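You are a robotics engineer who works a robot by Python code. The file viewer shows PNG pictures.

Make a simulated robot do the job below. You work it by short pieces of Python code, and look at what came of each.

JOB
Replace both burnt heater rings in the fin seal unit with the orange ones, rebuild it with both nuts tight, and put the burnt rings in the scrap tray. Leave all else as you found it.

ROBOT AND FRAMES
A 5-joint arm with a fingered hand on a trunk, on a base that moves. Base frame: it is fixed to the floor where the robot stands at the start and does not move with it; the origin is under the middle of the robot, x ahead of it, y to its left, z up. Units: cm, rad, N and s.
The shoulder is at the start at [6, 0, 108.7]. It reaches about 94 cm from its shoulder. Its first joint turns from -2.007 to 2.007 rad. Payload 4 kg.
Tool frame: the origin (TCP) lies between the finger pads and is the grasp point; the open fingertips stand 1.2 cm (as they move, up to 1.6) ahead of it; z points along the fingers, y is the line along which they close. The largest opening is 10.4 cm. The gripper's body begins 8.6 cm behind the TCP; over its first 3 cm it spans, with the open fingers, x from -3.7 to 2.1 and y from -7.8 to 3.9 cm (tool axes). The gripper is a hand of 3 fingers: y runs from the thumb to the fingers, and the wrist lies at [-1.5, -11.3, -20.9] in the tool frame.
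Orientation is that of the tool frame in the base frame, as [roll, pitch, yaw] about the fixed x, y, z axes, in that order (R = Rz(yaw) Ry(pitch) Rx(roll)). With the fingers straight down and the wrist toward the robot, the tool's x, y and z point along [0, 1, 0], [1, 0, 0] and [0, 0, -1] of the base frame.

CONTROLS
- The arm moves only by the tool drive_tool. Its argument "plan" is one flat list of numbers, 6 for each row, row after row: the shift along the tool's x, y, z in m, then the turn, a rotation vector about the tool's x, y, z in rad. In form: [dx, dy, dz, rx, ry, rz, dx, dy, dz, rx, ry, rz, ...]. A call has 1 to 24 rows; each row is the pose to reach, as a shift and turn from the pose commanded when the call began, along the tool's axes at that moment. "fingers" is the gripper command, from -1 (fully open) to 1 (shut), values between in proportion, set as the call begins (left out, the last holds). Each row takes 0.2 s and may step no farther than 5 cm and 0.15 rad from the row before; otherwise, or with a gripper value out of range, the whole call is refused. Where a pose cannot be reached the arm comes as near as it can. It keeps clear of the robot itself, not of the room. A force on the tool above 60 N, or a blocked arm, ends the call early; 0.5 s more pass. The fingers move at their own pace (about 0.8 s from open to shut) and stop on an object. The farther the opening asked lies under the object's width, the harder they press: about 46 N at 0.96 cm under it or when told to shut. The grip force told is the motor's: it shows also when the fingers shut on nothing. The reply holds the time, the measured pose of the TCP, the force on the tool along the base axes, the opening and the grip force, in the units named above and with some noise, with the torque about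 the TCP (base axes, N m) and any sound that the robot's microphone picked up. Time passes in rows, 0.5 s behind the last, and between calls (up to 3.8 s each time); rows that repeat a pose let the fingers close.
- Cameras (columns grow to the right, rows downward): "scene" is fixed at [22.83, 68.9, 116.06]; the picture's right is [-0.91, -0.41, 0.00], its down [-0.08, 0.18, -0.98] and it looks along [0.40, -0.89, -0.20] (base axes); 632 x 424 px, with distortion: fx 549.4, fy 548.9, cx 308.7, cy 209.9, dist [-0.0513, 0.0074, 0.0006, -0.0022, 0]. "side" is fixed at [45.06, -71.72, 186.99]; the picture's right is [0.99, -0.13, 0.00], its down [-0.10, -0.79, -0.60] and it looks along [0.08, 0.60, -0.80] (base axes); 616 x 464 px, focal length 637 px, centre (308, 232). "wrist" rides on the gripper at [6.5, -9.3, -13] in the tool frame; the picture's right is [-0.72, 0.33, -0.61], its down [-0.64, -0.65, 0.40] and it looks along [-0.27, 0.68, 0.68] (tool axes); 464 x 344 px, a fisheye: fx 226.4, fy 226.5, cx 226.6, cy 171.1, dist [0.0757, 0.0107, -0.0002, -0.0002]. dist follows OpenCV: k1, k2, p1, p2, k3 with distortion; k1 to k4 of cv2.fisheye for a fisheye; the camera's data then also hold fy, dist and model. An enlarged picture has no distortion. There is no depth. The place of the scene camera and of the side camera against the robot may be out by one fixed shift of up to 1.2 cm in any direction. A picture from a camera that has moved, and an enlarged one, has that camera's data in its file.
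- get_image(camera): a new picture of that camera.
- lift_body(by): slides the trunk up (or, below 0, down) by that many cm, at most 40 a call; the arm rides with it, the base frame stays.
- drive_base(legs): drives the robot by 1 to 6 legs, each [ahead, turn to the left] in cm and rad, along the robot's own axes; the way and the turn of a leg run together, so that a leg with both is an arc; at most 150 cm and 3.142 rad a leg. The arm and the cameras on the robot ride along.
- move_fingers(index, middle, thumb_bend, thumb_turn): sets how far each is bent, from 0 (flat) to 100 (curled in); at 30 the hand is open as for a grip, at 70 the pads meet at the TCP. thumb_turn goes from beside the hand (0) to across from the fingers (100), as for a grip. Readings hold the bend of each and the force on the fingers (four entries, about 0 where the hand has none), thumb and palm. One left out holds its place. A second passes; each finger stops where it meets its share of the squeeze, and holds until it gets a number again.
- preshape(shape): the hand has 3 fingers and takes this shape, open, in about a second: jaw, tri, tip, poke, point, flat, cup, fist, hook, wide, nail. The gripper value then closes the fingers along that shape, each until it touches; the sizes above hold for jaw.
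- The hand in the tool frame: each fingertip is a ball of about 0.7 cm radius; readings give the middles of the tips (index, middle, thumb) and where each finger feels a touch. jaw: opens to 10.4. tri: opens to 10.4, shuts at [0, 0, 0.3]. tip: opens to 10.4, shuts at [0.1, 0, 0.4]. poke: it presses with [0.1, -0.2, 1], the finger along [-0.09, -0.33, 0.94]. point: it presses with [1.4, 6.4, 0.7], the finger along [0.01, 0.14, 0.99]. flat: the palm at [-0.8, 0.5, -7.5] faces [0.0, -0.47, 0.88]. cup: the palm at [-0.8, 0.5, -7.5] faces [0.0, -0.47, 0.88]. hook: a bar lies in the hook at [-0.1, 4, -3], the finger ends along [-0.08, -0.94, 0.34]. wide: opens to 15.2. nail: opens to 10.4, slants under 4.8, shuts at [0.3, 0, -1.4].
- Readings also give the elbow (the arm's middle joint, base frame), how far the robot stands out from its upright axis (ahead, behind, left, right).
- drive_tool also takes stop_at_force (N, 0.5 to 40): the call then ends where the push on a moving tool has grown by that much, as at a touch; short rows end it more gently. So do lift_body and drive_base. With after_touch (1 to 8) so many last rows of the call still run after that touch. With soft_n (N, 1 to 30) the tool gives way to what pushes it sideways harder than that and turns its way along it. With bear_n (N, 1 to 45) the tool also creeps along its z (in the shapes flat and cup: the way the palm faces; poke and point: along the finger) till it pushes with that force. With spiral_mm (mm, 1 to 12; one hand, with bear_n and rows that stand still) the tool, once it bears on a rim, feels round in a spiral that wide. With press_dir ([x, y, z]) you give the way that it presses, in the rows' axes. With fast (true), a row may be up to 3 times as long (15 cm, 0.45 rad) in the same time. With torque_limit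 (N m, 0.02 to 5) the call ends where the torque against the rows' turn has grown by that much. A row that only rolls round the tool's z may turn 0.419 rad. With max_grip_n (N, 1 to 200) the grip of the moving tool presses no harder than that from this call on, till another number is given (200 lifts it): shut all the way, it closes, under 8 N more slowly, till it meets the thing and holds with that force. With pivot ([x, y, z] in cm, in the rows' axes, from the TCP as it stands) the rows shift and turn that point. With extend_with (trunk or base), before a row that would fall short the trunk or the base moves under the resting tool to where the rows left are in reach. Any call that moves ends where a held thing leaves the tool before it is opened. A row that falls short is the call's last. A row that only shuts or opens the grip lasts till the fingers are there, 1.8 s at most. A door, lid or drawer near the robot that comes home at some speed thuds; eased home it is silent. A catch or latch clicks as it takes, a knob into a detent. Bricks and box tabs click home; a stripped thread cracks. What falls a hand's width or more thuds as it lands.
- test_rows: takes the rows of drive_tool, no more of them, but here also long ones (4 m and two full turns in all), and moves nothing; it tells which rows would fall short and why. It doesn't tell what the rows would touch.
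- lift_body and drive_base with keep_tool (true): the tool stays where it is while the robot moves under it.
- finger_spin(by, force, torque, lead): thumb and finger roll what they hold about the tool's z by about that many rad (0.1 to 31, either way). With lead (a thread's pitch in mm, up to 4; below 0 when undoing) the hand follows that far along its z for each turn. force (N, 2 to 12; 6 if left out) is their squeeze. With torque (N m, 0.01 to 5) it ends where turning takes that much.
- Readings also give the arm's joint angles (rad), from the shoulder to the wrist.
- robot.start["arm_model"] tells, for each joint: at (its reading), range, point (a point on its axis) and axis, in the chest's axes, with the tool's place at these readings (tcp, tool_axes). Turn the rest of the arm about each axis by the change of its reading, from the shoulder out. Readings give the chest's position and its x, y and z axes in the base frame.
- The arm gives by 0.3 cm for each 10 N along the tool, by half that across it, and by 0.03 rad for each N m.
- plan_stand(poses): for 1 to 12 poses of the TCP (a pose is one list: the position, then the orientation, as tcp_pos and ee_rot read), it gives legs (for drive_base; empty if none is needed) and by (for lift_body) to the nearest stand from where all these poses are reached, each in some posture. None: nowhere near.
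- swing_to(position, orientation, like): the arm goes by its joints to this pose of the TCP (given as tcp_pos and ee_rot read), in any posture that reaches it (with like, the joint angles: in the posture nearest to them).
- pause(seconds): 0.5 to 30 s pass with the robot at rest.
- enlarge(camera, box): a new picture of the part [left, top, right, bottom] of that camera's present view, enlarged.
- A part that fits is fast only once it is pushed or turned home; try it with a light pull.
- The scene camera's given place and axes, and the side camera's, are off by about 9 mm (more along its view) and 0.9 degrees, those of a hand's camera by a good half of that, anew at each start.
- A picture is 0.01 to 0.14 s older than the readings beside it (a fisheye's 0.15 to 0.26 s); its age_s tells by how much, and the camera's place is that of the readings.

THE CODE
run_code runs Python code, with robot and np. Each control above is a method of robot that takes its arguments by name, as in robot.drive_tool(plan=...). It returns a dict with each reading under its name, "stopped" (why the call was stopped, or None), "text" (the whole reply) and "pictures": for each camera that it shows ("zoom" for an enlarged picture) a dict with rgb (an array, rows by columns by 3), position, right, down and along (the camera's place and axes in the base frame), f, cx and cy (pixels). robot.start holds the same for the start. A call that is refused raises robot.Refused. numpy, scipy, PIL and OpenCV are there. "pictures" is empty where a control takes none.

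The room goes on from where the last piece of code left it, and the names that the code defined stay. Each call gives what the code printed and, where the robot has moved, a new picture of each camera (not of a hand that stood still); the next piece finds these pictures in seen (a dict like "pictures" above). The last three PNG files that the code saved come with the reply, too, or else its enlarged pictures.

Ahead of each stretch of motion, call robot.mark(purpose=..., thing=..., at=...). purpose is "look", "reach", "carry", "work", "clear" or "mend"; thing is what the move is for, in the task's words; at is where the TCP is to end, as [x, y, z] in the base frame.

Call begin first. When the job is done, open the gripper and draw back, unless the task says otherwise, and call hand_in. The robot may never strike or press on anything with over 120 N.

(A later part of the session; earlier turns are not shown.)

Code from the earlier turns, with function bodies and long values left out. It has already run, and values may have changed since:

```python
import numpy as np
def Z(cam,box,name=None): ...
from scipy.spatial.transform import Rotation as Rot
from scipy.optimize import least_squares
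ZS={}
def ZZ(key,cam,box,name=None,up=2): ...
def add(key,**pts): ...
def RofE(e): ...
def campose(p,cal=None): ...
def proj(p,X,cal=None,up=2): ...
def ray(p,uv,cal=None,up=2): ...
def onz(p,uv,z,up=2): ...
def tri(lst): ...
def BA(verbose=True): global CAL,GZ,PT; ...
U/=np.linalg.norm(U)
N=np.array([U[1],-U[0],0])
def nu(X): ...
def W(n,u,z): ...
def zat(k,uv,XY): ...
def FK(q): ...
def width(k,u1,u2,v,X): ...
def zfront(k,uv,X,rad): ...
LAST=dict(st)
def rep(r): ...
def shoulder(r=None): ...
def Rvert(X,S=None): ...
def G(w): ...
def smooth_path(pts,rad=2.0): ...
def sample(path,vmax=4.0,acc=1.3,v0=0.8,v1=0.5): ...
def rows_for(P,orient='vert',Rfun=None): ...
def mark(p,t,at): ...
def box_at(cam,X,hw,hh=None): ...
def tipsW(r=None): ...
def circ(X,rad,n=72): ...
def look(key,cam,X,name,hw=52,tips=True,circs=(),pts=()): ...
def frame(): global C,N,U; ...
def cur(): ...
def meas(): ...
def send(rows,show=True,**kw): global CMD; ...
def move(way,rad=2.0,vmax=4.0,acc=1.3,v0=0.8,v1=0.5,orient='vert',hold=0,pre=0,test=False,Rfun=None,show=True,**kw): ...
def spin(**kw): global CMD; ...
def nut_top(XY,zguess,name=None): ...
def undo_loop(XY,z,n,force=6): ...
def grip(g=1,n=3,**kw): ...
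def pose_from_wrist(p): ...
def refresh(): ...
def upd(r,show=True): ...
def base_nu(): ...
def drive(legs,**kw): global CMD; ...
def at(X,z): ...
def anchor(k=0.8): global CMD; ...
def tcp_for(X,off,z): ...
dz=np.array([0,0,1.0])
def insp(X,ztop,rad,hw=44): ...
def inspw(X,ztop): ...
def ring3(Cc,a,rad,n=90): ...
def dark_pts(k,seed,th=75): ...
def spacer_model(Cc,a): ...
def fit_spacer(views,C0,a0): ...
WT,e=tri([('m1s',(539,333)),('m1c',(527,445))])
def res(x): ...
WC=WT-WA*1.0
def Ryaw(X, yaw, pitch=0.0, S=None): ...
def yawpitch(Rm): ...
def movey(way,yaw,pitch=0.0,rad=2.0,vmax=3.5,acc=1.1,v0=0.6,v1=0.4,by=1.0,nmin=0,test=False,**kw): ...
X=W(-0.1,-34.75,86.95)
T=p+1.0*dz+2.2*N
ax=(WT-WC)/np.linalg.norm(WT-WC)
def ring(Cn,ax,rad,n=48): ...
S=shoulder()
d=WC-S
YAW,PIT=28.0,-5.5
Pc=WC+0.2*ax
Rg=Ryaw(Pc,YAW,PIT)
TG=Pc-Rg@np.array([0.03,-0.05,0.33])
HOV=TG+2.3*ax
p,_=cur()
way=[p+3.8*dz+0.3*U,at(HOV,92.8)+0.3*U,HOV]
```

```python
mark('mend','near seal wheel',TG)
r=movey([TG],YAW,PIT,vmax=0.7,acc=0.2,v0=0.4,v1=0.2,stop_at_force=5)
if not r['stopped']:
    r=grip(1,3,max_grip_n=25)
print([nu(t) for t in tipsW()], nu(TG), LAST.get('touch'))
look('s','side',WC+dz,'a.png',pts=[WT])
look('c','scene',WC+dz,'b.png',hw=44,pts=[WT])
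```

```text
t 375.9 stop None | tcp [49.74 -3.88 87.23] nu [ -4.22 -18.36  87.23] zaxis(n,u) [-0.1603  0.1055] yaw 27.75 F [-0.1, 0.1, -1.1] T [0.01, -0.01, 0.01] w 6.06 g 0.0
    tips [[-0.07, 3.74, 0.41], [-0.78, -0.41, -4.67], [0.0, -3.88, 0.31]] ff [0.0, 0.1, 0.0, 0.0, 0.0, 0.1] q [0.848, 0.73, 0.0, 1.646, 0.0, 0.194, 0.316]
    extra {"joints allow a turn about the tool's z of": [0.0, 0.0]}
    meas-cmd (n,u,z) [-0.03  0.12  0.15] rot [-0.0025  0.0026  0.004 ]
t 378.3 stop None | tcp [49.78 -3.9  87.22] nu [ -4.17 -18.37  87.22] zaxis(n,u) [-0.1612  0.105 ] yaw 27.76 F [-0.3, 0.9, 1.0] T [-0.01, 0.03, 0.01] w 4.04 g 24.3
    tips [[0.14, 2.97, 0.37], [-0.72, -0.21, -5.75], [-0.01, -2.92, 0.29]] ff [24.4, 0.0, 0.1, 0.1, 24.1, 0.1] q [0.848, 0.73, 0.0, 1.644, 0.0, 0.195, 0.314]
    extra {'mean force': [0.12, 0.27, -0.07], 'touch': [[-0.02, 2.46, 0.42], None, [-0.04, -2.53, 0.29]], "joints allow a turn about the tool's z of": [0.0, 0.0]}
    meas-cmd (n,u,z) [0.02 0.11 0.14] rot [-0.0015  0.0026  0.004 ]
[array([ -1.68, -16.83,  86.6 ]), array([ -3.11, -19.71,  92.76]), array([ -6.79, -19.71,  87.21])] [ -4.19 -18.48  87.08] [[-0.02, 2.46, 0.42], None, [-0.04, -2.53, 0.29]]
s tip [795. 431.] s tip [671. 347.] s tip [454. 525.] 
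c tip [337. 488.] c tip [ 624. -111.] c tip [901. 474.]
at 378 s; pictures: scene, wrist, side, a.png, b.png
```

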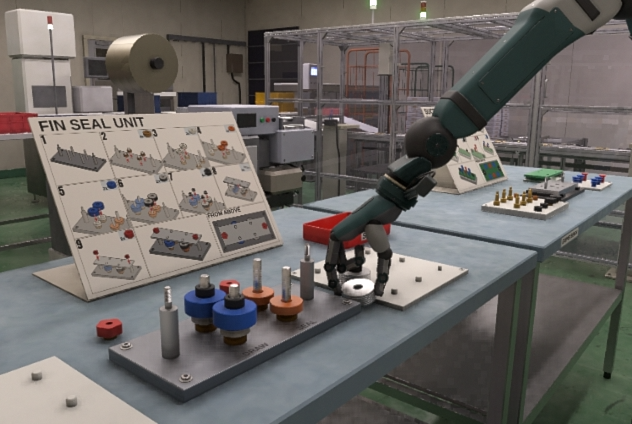

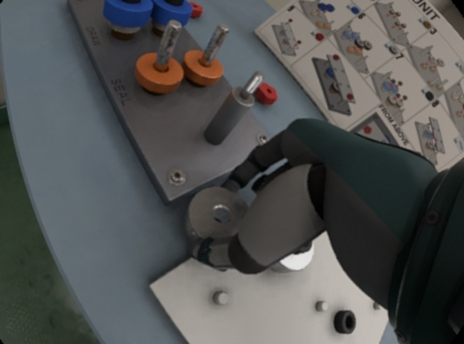

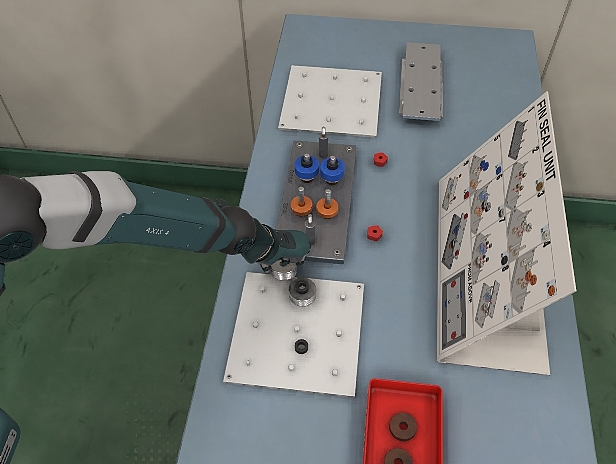

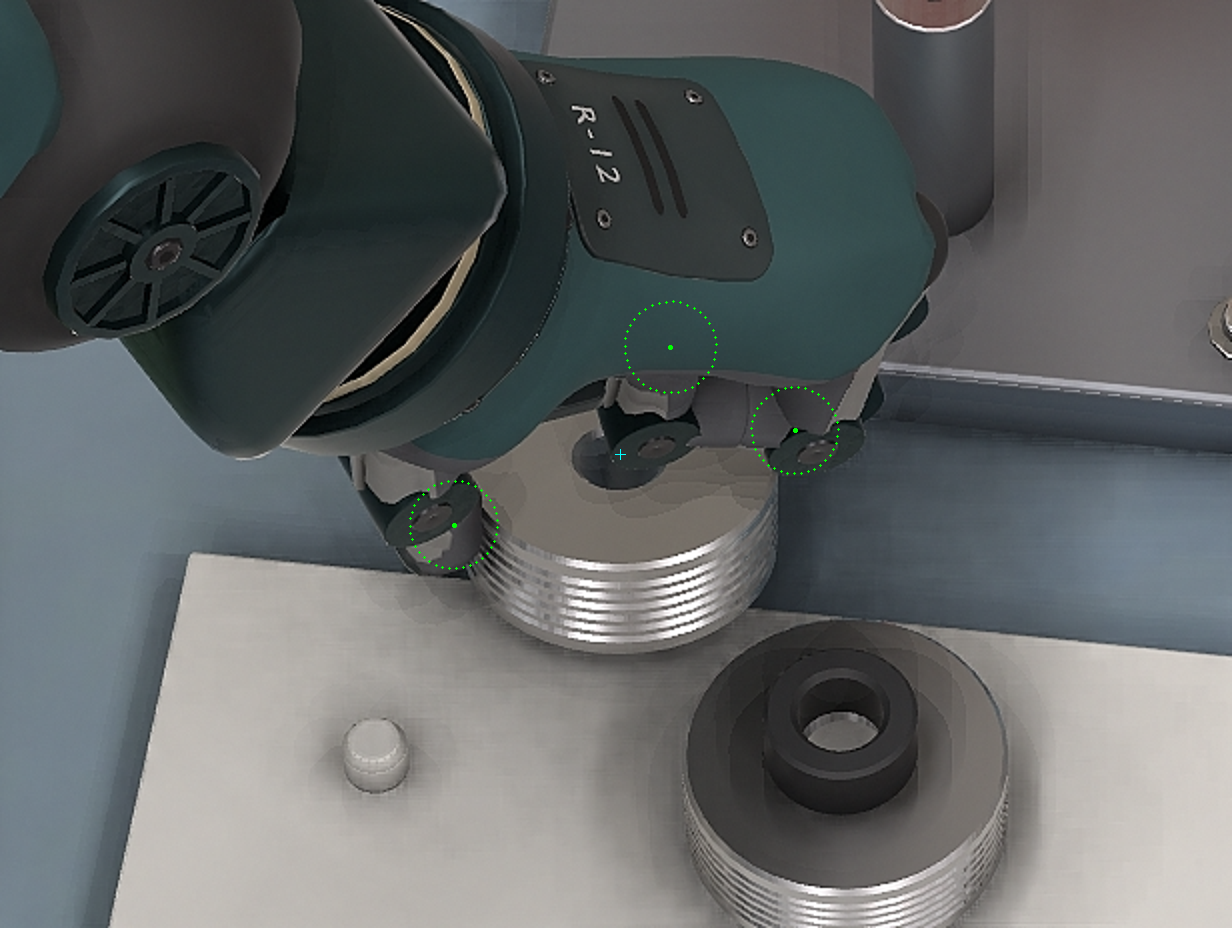

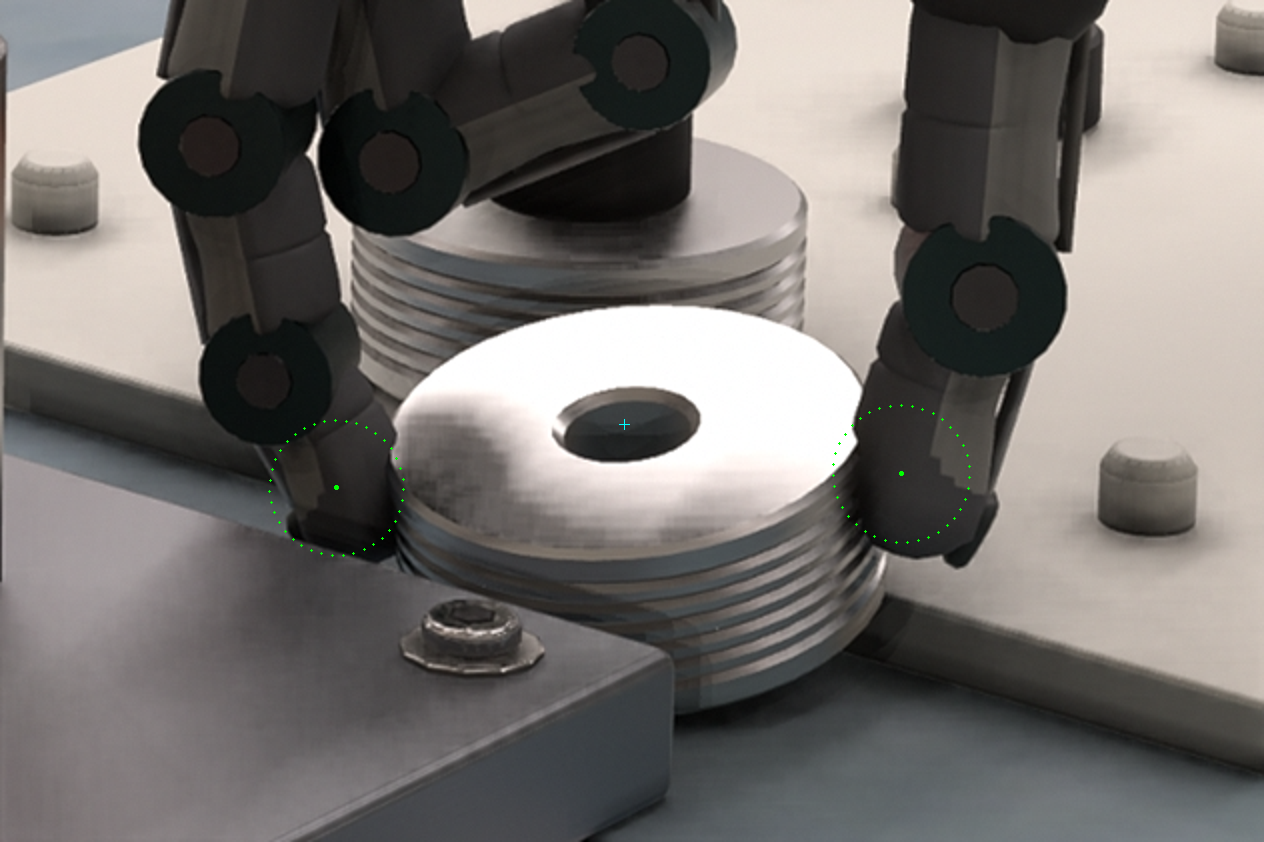

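```python
p,Rc=cur()
AXT=Rc.T@ax; CT=Rc.T@(WC-p); print('axis in tool',AXT.round(3),'centre in tool',CT.round(2))
T=p+2.2*dz-0.3*N-0.1*U
mark('mend','near seal wheel',T)
r=movey([T],YAW,PIT,vmax=0.5,acc=0.08,v0=0.15,v1=0.25)
p,Rc=cur(); a1=Rc@AXT; C1=p+Rc@CT
print([nu(t) for t in tipsW()], LAST.get('touch'))
look('s','side',C1,'a.png',pts=ring(C1+a1,a1,2.55,16)+ring(C1-a1,a1,2.55,16)+[C1+a1])
look('c','scene',C1,'b.png',hw=44,pts=ring(C1+a1,a1,2.55,16)+ring(C1-a1,a1,2.55,16)+[C1+a1])
```

```text
axis in tool [ 0.356  0.008 -0.934] centre in tool [-0.04 -0.05  0.52]
t 380.2 stop None | tcp [49.48 -4.04 89.29] nu [ -4.43 -18.59  89.29] zaxis(n,u) [-0.1602  0.1002] yaw 28.19 F [0.4, 0.9, -3.9] T [0.02, 0.03, 0.02] w 4.03 g 25.8
    tips [[0.14, 2.97, 0.37], [-0.72, -0.21, -5.75], [0.21, -2.86, 0.28]] ff [24.0, 0.1, 0.1, 0.1, 23.2, 0.0] q [0.846, 0.686, 0.0, 1.655, 0.0, 0.229, 0.309]
    extra {'touch': [[-0.02, 2.55, 0.41], None, [0.09, -2.47, 0.32]], "joints allow a turn about the tool's z of": [0.0, 0.0]}
    meas-cmd (n,u,z) [ 0.07 -0.01  0.01] rot [-0.0001 -0.0034 -0.0034]
[array([ -1.94, -17.03,  88.67]), array([ -3.36, -19.89,  94.84]), array([ -7.07, -19.72,  89.32])] [[-0.02, 2.55, 0.41], None, [0.09, -2.47, 0.32]]
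s tip [800. 406.] s tip [672. 317.] s tip [451. 491.] 
c tip [331. 414.] c tip [ 618. -187.] c tip [891. 398.]
at 380 s; pictures: scene, wrist, side, a.png, b.png
```

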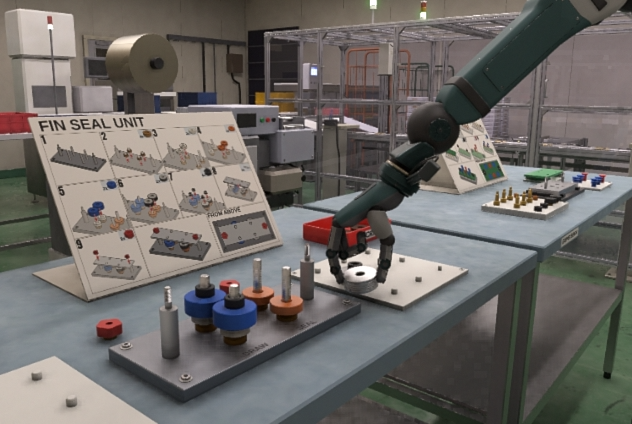

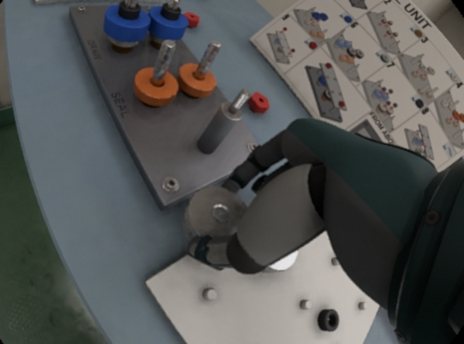

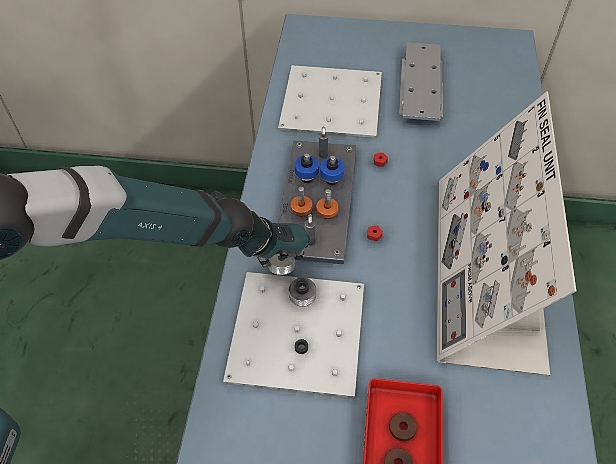

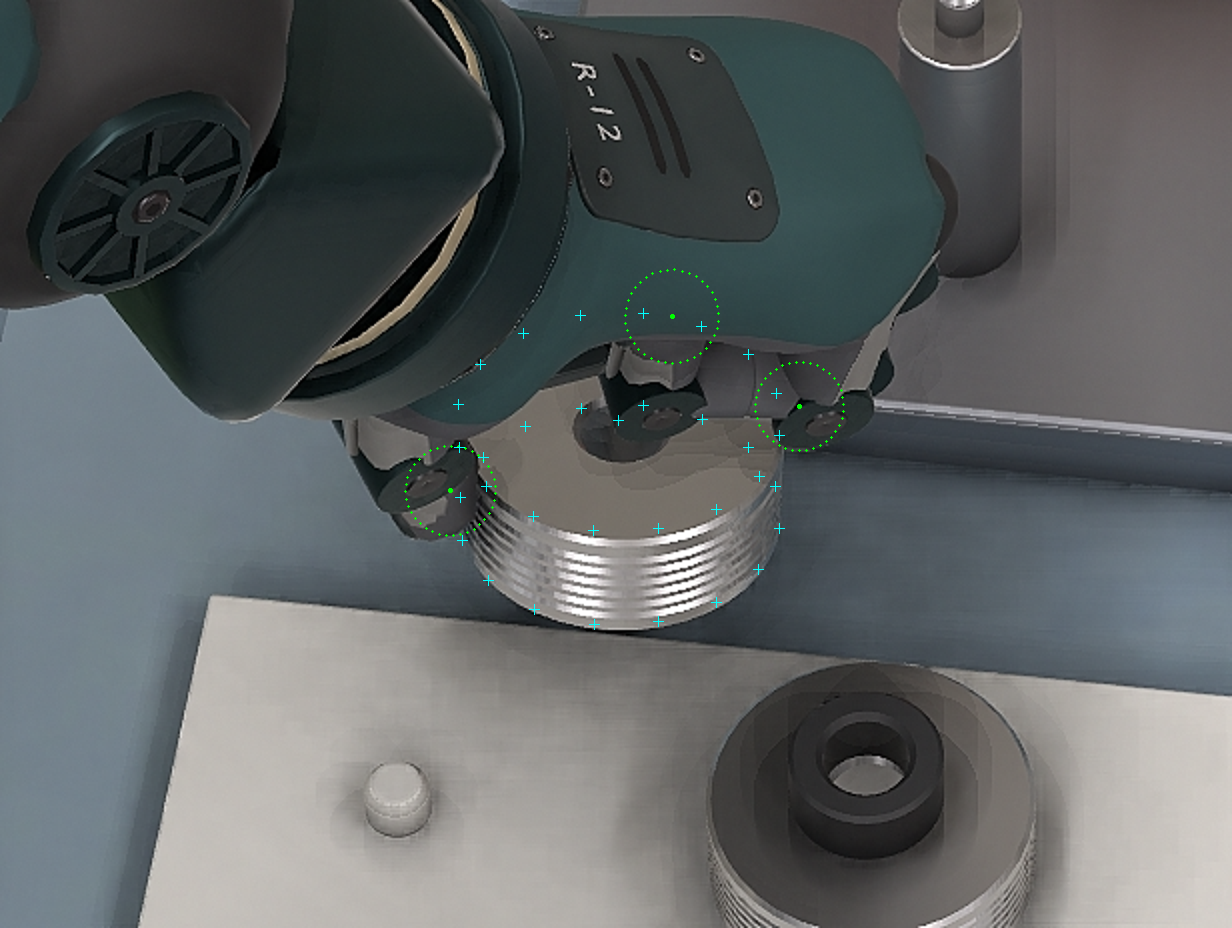

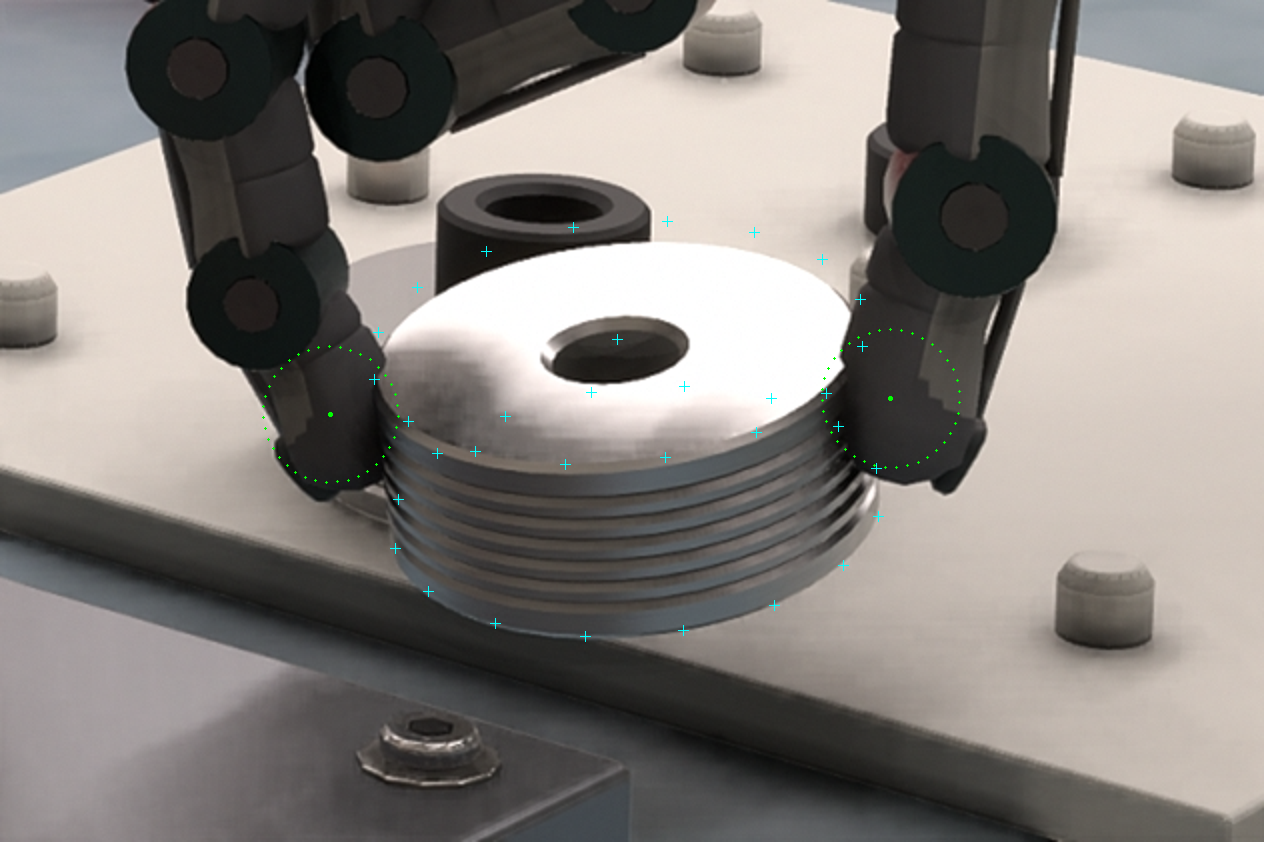

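```python
AXT=np.array([np.sin(np.radians(18.0)),0.008,-np.cos(np.radians(18.0))]); CT=np.array([-0.02,0.0,0.62])
WSET=W(-7.3,-27.25,86.77)
def fl(v):
    a=Ryaw(WSET+0.6*dz,v[0],v[1])@AXT; return a[:2]
sol=least_squares(fl,[20,0]).x; print(sol)
Rs=Ryaw(WSET+0.6*dz,*sol); TS=WSET-Rs@CT; print(nu(TS))
p,_=cur()
way=[at(TS,89.3)+6.0*U,at(TS,89.2),TS+0.5*dz]
mark('mend','near seal wheel',TS)
r=movey(way,sol[0],sol[1],rad=1.2,vmax=1.6,acc=0.35,v0=0.3,v1=0.25,by=0.75)
p,Rc=cur(); a1=Rc@AXT; C1=p+Rc@CT
print([nu(t) for t in tipsW()], LAST.get('touch'))
look('s','side',C1,'a.png',pts=ring(C1+a1,a1,2.55,16)+ring(C1-a1,a1,2.55,16)+[C1+a1])
look('c','scene',C1,'b.png',hw=44,pts=ring(C1+a1,a1,2.55,16)+ring(C1-a1,a1,2.55,16)+[C1+a1])
```

```text
[14.99102941  0.45835646]
[ -7.26 -27.42  87.37]
t 382.6 stop None | tcp [ 44.54 -11.82  87.8 ] nu [ -7.16 -27.39  87.8 ] zaxis(n,u) [-0.0701  0.2922] yaw 15.15 F [0.5, 0.2, -3.1] T [-0.02, 0.01, 0.0] w 3.99 g 24.9
    tips [[0.14, 2.97, 0.37], [-0.72, -0.21, -5.75], [0.13, -2.9, 0.36]] ff [23.0, 0.1, 0.1, 0.0, 22.7, 0.1] q [0.942, 0.529, 0.0, 2.091, 0.0, -0.19, 0.48]
    extra {'touch': [[-0.03, 2.5, 0.45], None, [-0.04, -2.51, 0.29]], "joints allow a turn about the tool's z of": [0.0, 0.0]}
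    meas-cmd (n,u,z) [ 0.1   0.03 -0.07] rot [-0.0003 -0.0066 -0.003 ]
[array([ -4.35, -26.38,  87.52]), array([ -6.77, -29.79,  93.07]), array([-10.01, -27.92,  87.47])] [[-0.03, 2.5, 0.45], None, [-0.04, -2.51, 0.29]]
s tip [813. 423.] s tip [593. 409.] s tip [429. 474.] 
c tip [366. 360.] c tip [ 729. -133.] c tip [879. 440.]
at 383 s; pictures: scene, wrist, side, a.png, b.png
```

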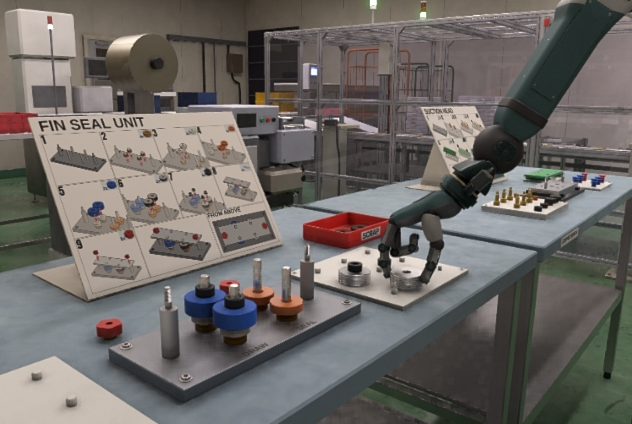

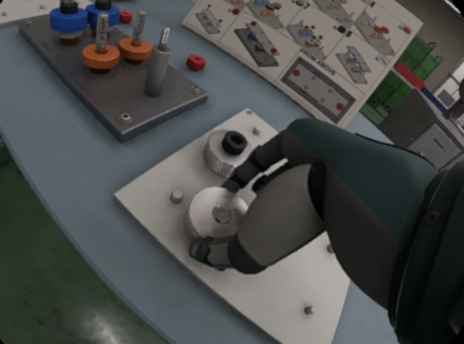

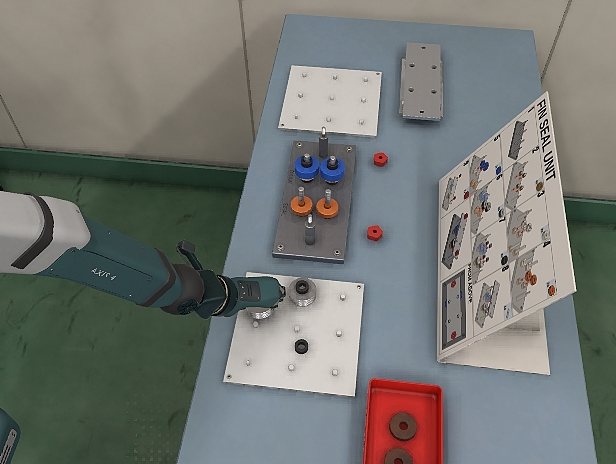

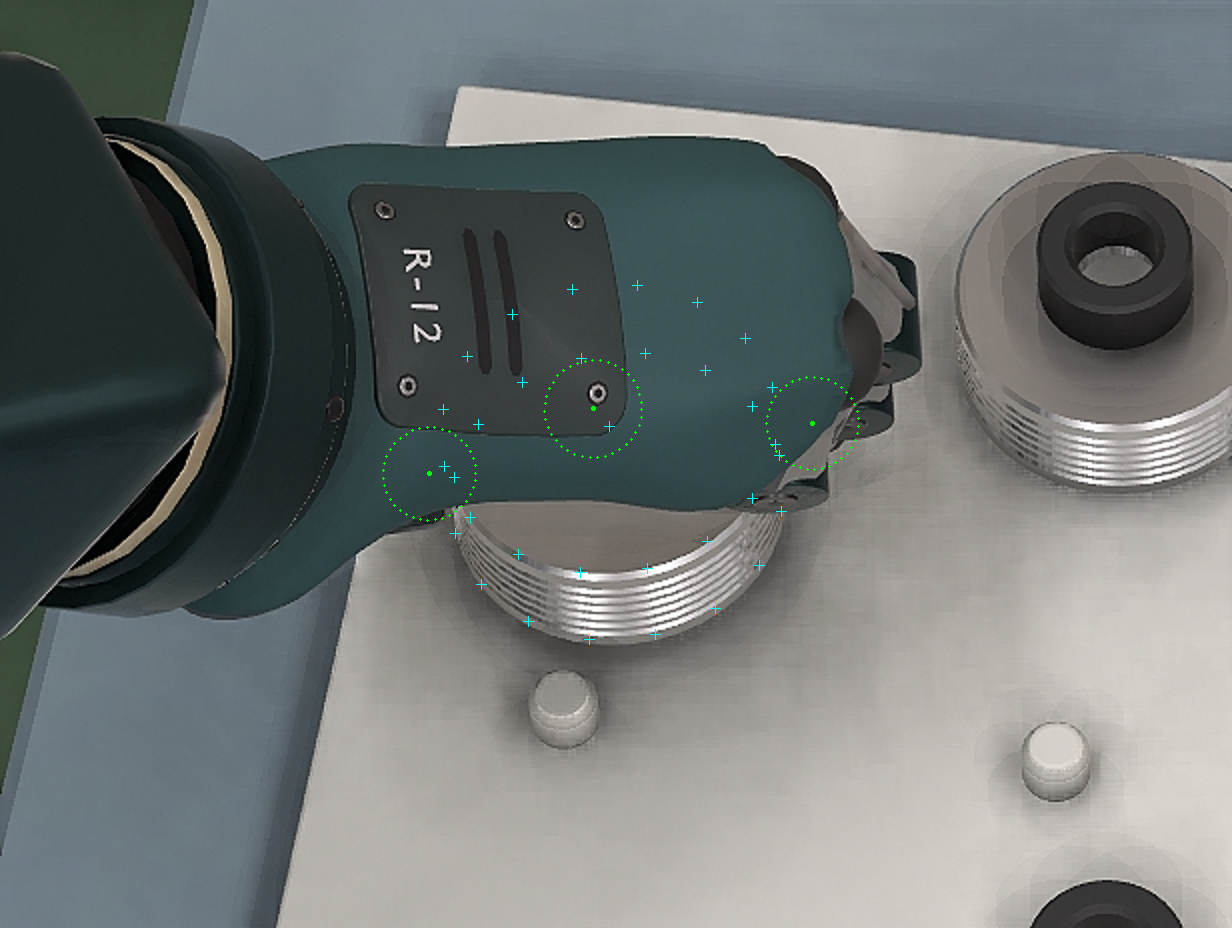

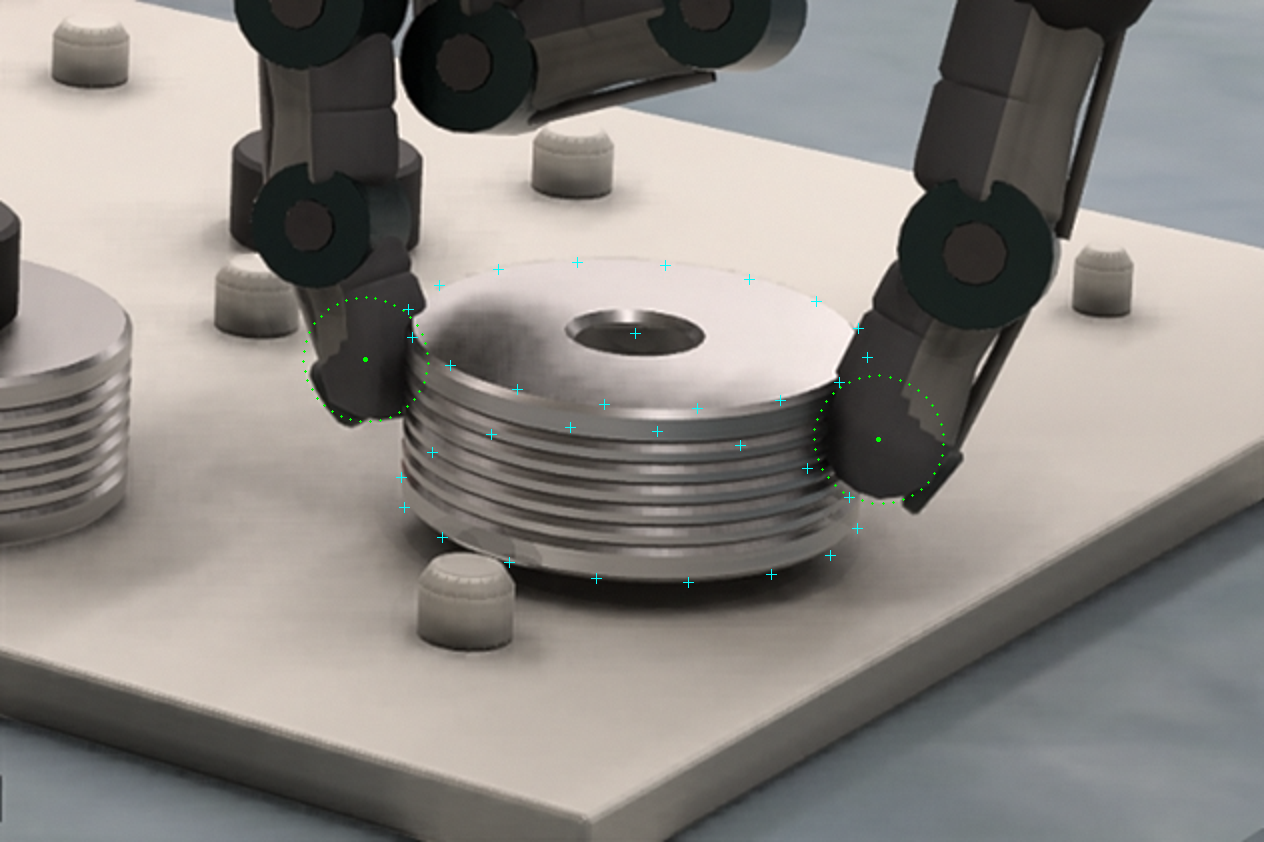

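```python
p,_=cur()
mark('mend','near seal wheel',p-0.5*dz)
r=move([p-0.52*dz],vmax=0.3,acc=0.1,v0=0.2,v1=0.15,orient='keep',stop_at_force=6)
print('Fz',r['force'])
r=grip(G(6.2),2)
WN=W(-7.24,-27.22,87.77)
OFFJ=np.array([-0.15,-0.05,0])
H=tcp_for(WN,OFFJ,90.7)
p,_=cur()
mark('mend','near seal wheel',H)
S=shoulder(); d=H-S
yv=yawpitch(Rvert(H)); print(yv)
r=movey([p+1.8*dz],*yawpitch(cur()[1]),vmax=1.0,acc=0.4,v0=0.5,v1=0.8) if False else None
# one flowing move: straight up first, turning upright in its second half
p0,R0_=cur(); y0,pi0=yawpitch(R0_); rows=[]
for t,s in zip([0.12,0.32,0.55,0.75,0.9,0.97,1.0],[0,0.03,0.15,0.38,0.63,0.86,1.0]):
    X_=p0+(H-p0)*t; Rt=Ryaw(X_,y0+(yv[0]-y0)*s,pi0+(yv[1]-pi0)*s)
    rows.append(np.r_[R0_.T@(X_-p0)/100,Rot.from_matrix(R0_.T@Rt).as_rotvec()])
r=send(rows)
r=upd(robot.preshape(shape='jaw'))
inspw(WN,87.77)
```

```text
t 383.7 stop None | tcp [ 44.53 -11.99  87.47] nu [ -7.12 -27.56  87.47] zaxis(n,u) [-0.0701  0.2922] yaw 15.15 F [-0.6, -0.4, -0.1] T [0.06, -0.02, -0.05] w 3.99 g 24.9
    tips [[0.14, 2.97, 0.37], [-0.72, -0.21, -5.75], [0.13, -2.9, 0.36]] ff [23.0, 0.0, 0.0, 0.1, 23.2, 0.0] q [0.942, 0.538, 0.0, 2.091, 0.0, -0.201, 0.48]
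    extra {'touch': [[0.02, 2.5, 0.35], None, [0.02, -2.49, 0.28]], "joints allow a turn about the tool's z of": [0.0, 0.0]}
    meas-cmd (n,u,z) [ 0.14 -0.14  0.12] rot [-0.0003 -0.0066 -0.003 ]
Fz [-0.6, -0.4, -0.1]
t 385.1 stop None | tcp [ 44.54 -12.    87.46] nu [ -7.11 -27.56  87.46] zaxis(n,u) [-0.0722  0.2925] yaw 15.18 F [0.3, 0.1, -0.1] T [0.0, 0.0, 0.03] w 6.56 g 0.1
    tips [[-0.09, 3.81, 0.47], [-0.89, -0.36, -4.76], [0.0, -3.95, 0.36]] ff [0.0, 0.1, 0.0, 0.1, 0.1, 0.0] q [0.942, 0.538, 0.0, 2.091, 0.0, -0.201, 0.478]
    extra {'mean force': [-0.09, -0.27, 0.04], "joints allow a turn about the tool's z of": [0.0, 0.0]}
    meas-cmd (n,u,z) [ 0.15 -0.15  0.11] rot [ 0.0017 -0.0056 -0.0029]
(np.float64(38.798635684780706), np.float64(0.0))
t 386.9 stop None | tcp [ 44.55 -11.49  90.85] nu [ -7.23 -27.07  90.85] zaxis(n,u) [ 0.0059 -0.0016] yaw 38.92 F [0.4, -0.5, 0.7] T [0.02, -0.01, 0.01] w 6.56 g 0.1
    tips [[-0.09, 3.81, 0.47], [-0.93, -0.38, -4.76], [0.0, -3.95, 0.36]] ff [0.0, 0.1, 0.0, 0.0, 0.0, 0.0] q [0.909, 0.469, 0.0, 2.004, 0.0, 0.021, -0.005]
    extra {"joints allow a turn about the tool's z of": [0.0, 0.0]}
    meas-cmd (n,u,z) [0.06 0.   0.15] rot [-0.0036 -0.0049 -0.0021]
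t 387.8 stop None | tcp [ 44.55 -11.49  90.85] nu [ -7.23 -27.07  90.85] zaxis(n,u) [ 0.0059 -0.0016] yaw 38.92 F [0.3, 0.6, -0.3] T [0.0, -0.02, 0.02] w 10.22 g 0.0
    tips [[0.5, 5.81, 0.3], [-1.17, 5.47, 0.43], [-0.02, -5.92, 0.2]] ff [0.0, 0.1, 0.0, 0.2, 0.0, 0.0] q [0.909, 0.469, 0.0, 2.004, 0.0, 0.021, -0.005]
at 388 s; pictures: scene, wrist, side, a.png, b.png
```

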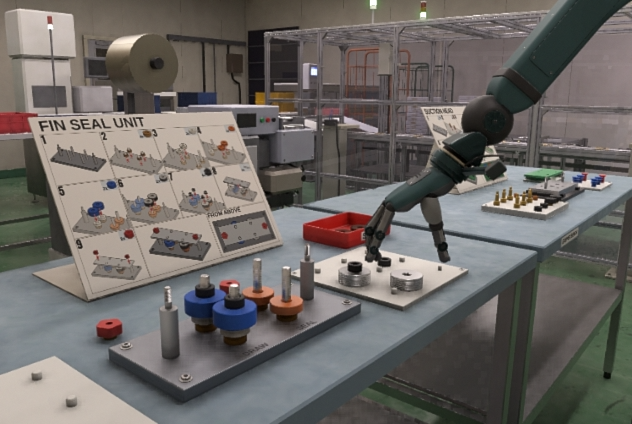

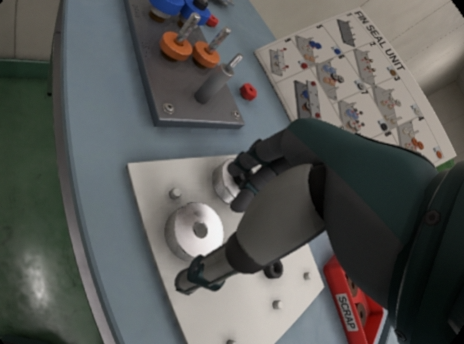

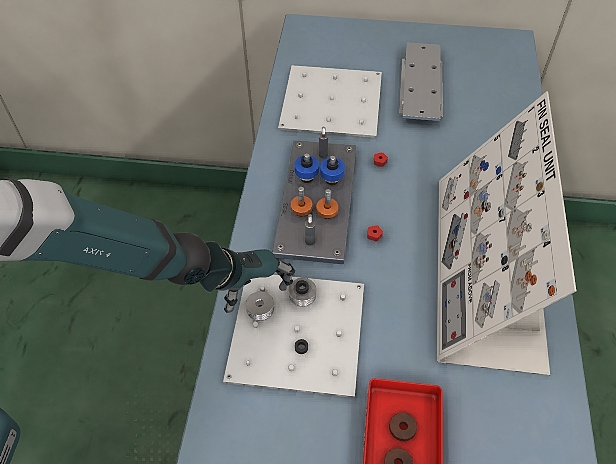

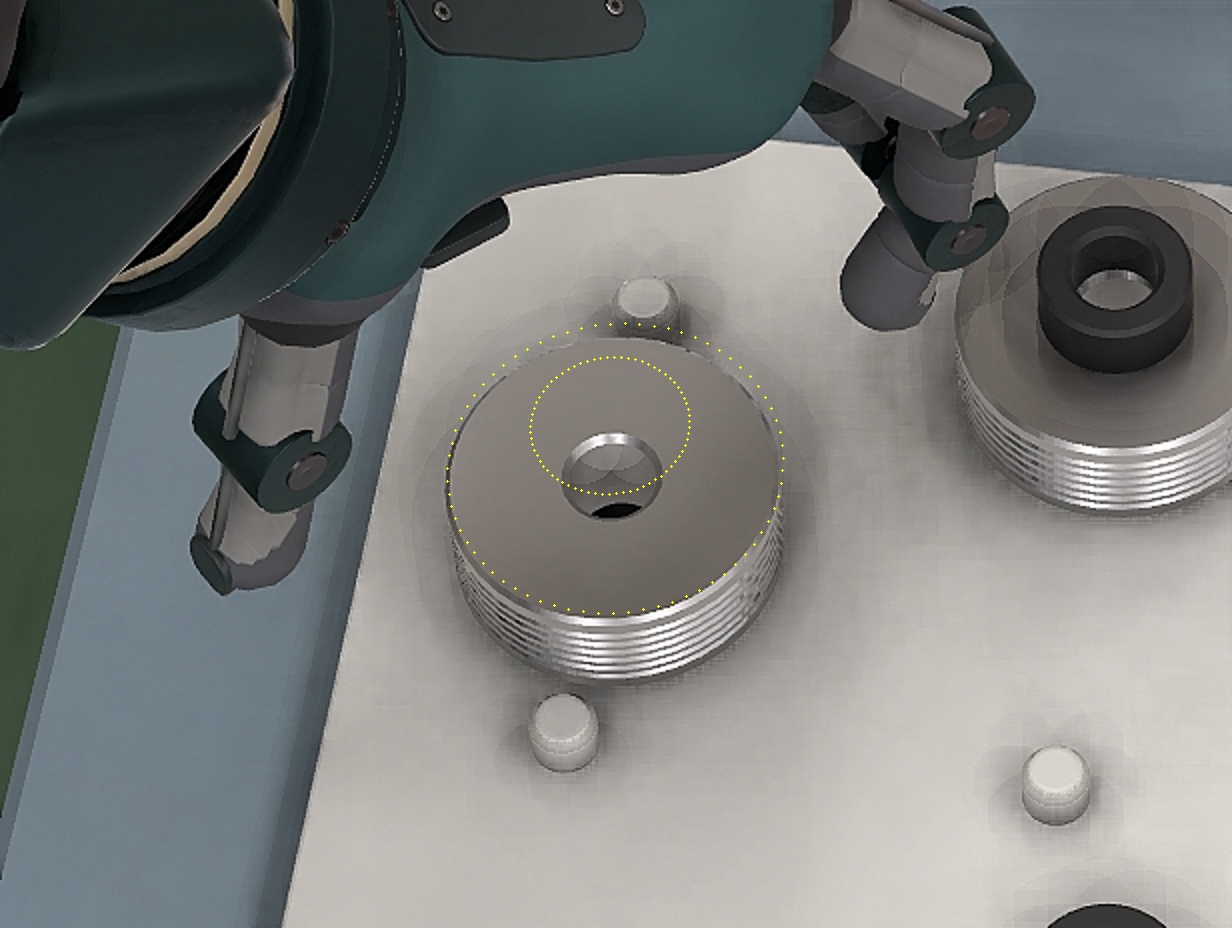

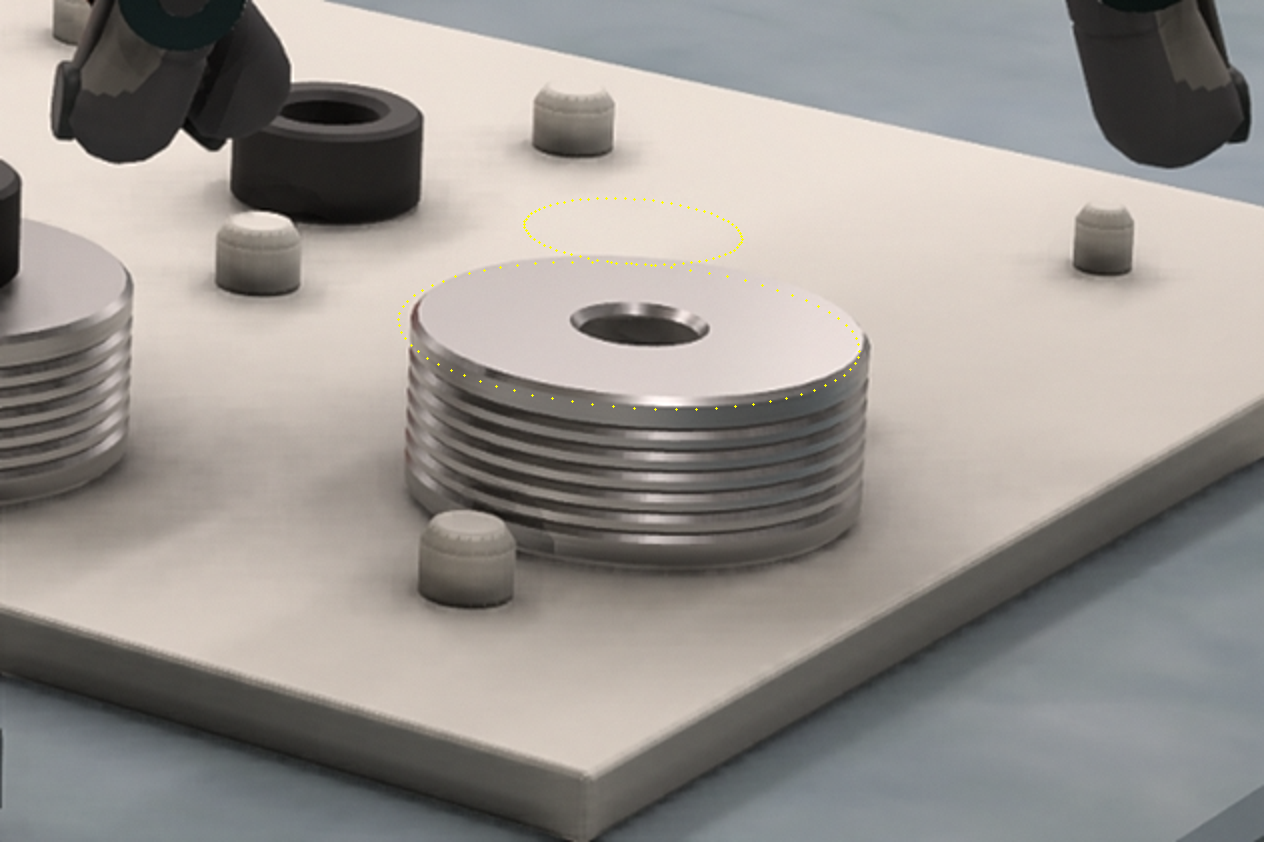

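```python
WN=tri([('is',(612,476)),('ic',(640,323))]); 
if isinstance(WN,tuple): WN=WN[0]
print(nu(WN))
Tg=tcp_for(WN,OFFJ,87.15)
p,_=cur()
mark('reach','near seal wheel',Tg)
r=move([at(Tg,90.2),Tg],rad=0.2,vmax=0.9,acc=0.25,v0=0.15,v1=0.25,fingers=G(6.1),stop_at_force=5)
if not r['stopped']:
    r=grip(1,3,max_grip_n=30)
print([nu(t) for t in tipsW()], LAST.get('touch'))
look('s','side',WN-0.5*dz,'a.png',pts=[WN])
look('c','scene',WN-0.5*dz,'b.png',hw=44,pts=[WN])
```

```text
[ -7.26 -27.44  87.84]
t 389.9 stop None | tcp [ 44.49 -11.76  87.31] nu [ -7.22 -27.34  87.31] zaxis(n,u) [ 0.0066 -0.0024] yaw 38.86 F [0.1, 0.0, 0.5] T [0.04, 0.0, 0.0] w 6.0 g 0.1
    tips [[0.61, 3.77, 0.38], [-1.18, 3.56, 0.44], [-0.08, -3.76, 0.3]] ff [0.0, 0.4, 0.1, 0.0, 0.0, 0.0] q [0.913, 0.545, 0.0, 2.012, 0.0, -0.065, -0.009]
    extra {'touch': [None, [-1.09, 5.66, -0.39], None], "joints allow a turn about the tool's z of": [0.0, 0.0]}
    meas-cmd (n,u,z) [ 0.09 -0.06  0.16] rot [-0.0036 -0.006  -0.004 ]
t 391.4 stop None | tcp [ 44.49 -11.77  87.29] nu [ -7.22 -27.35  87.29] zaxis(n,u) [ 0.0066 -0.0024] yaw 38.86 F [0.5, -0.1, 0.2] T [-0.03, 0.02, -0.02] w 3.71 g 30.1
    tips [[0.67, 2.66, 0.36], [-1.09, 2.83, 0.35], [0.0, -2.84, 0.31]] ff [17.8, 10.7, 0.1, 0.1, 28.2, 0.1] q [0.913, 0.545, 0.0, 2.012, 0.0, -0.065, -0.007]
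    extra {'mean force': [-0.17, -0.09, 0.05], 'touch': [[0.52, 2.34, 0.38], [-0.91, 2.42, 0.4], [-0.01, -2.53, 0.34]], "joints allow a turn about the tool's z of": [0.0, 0.0]}
    meas-cmd (n,u,z) [ 0.1  -0.07  0.14] rot [-0.0036 -0.006  -0.004 ]
[array([ -5.56, -25.16,  86.94]), array([ -4.33, -26.43,  86.96]), array([ -9.43, -29.14,  86.97])] [[0.52, 2.34, 0.38], [-0.91, 2.42, 0.4], [-0.01, -2.53, 0.34]]
s tip [747. 363.] s tip [814. 440.] s tip [457. 557.] 
c tip [381. 467.] c tip [346. 412.] c tip [872. 451.]
at 391 s; pictures: scene, wrist, side, a.png, b.png
```

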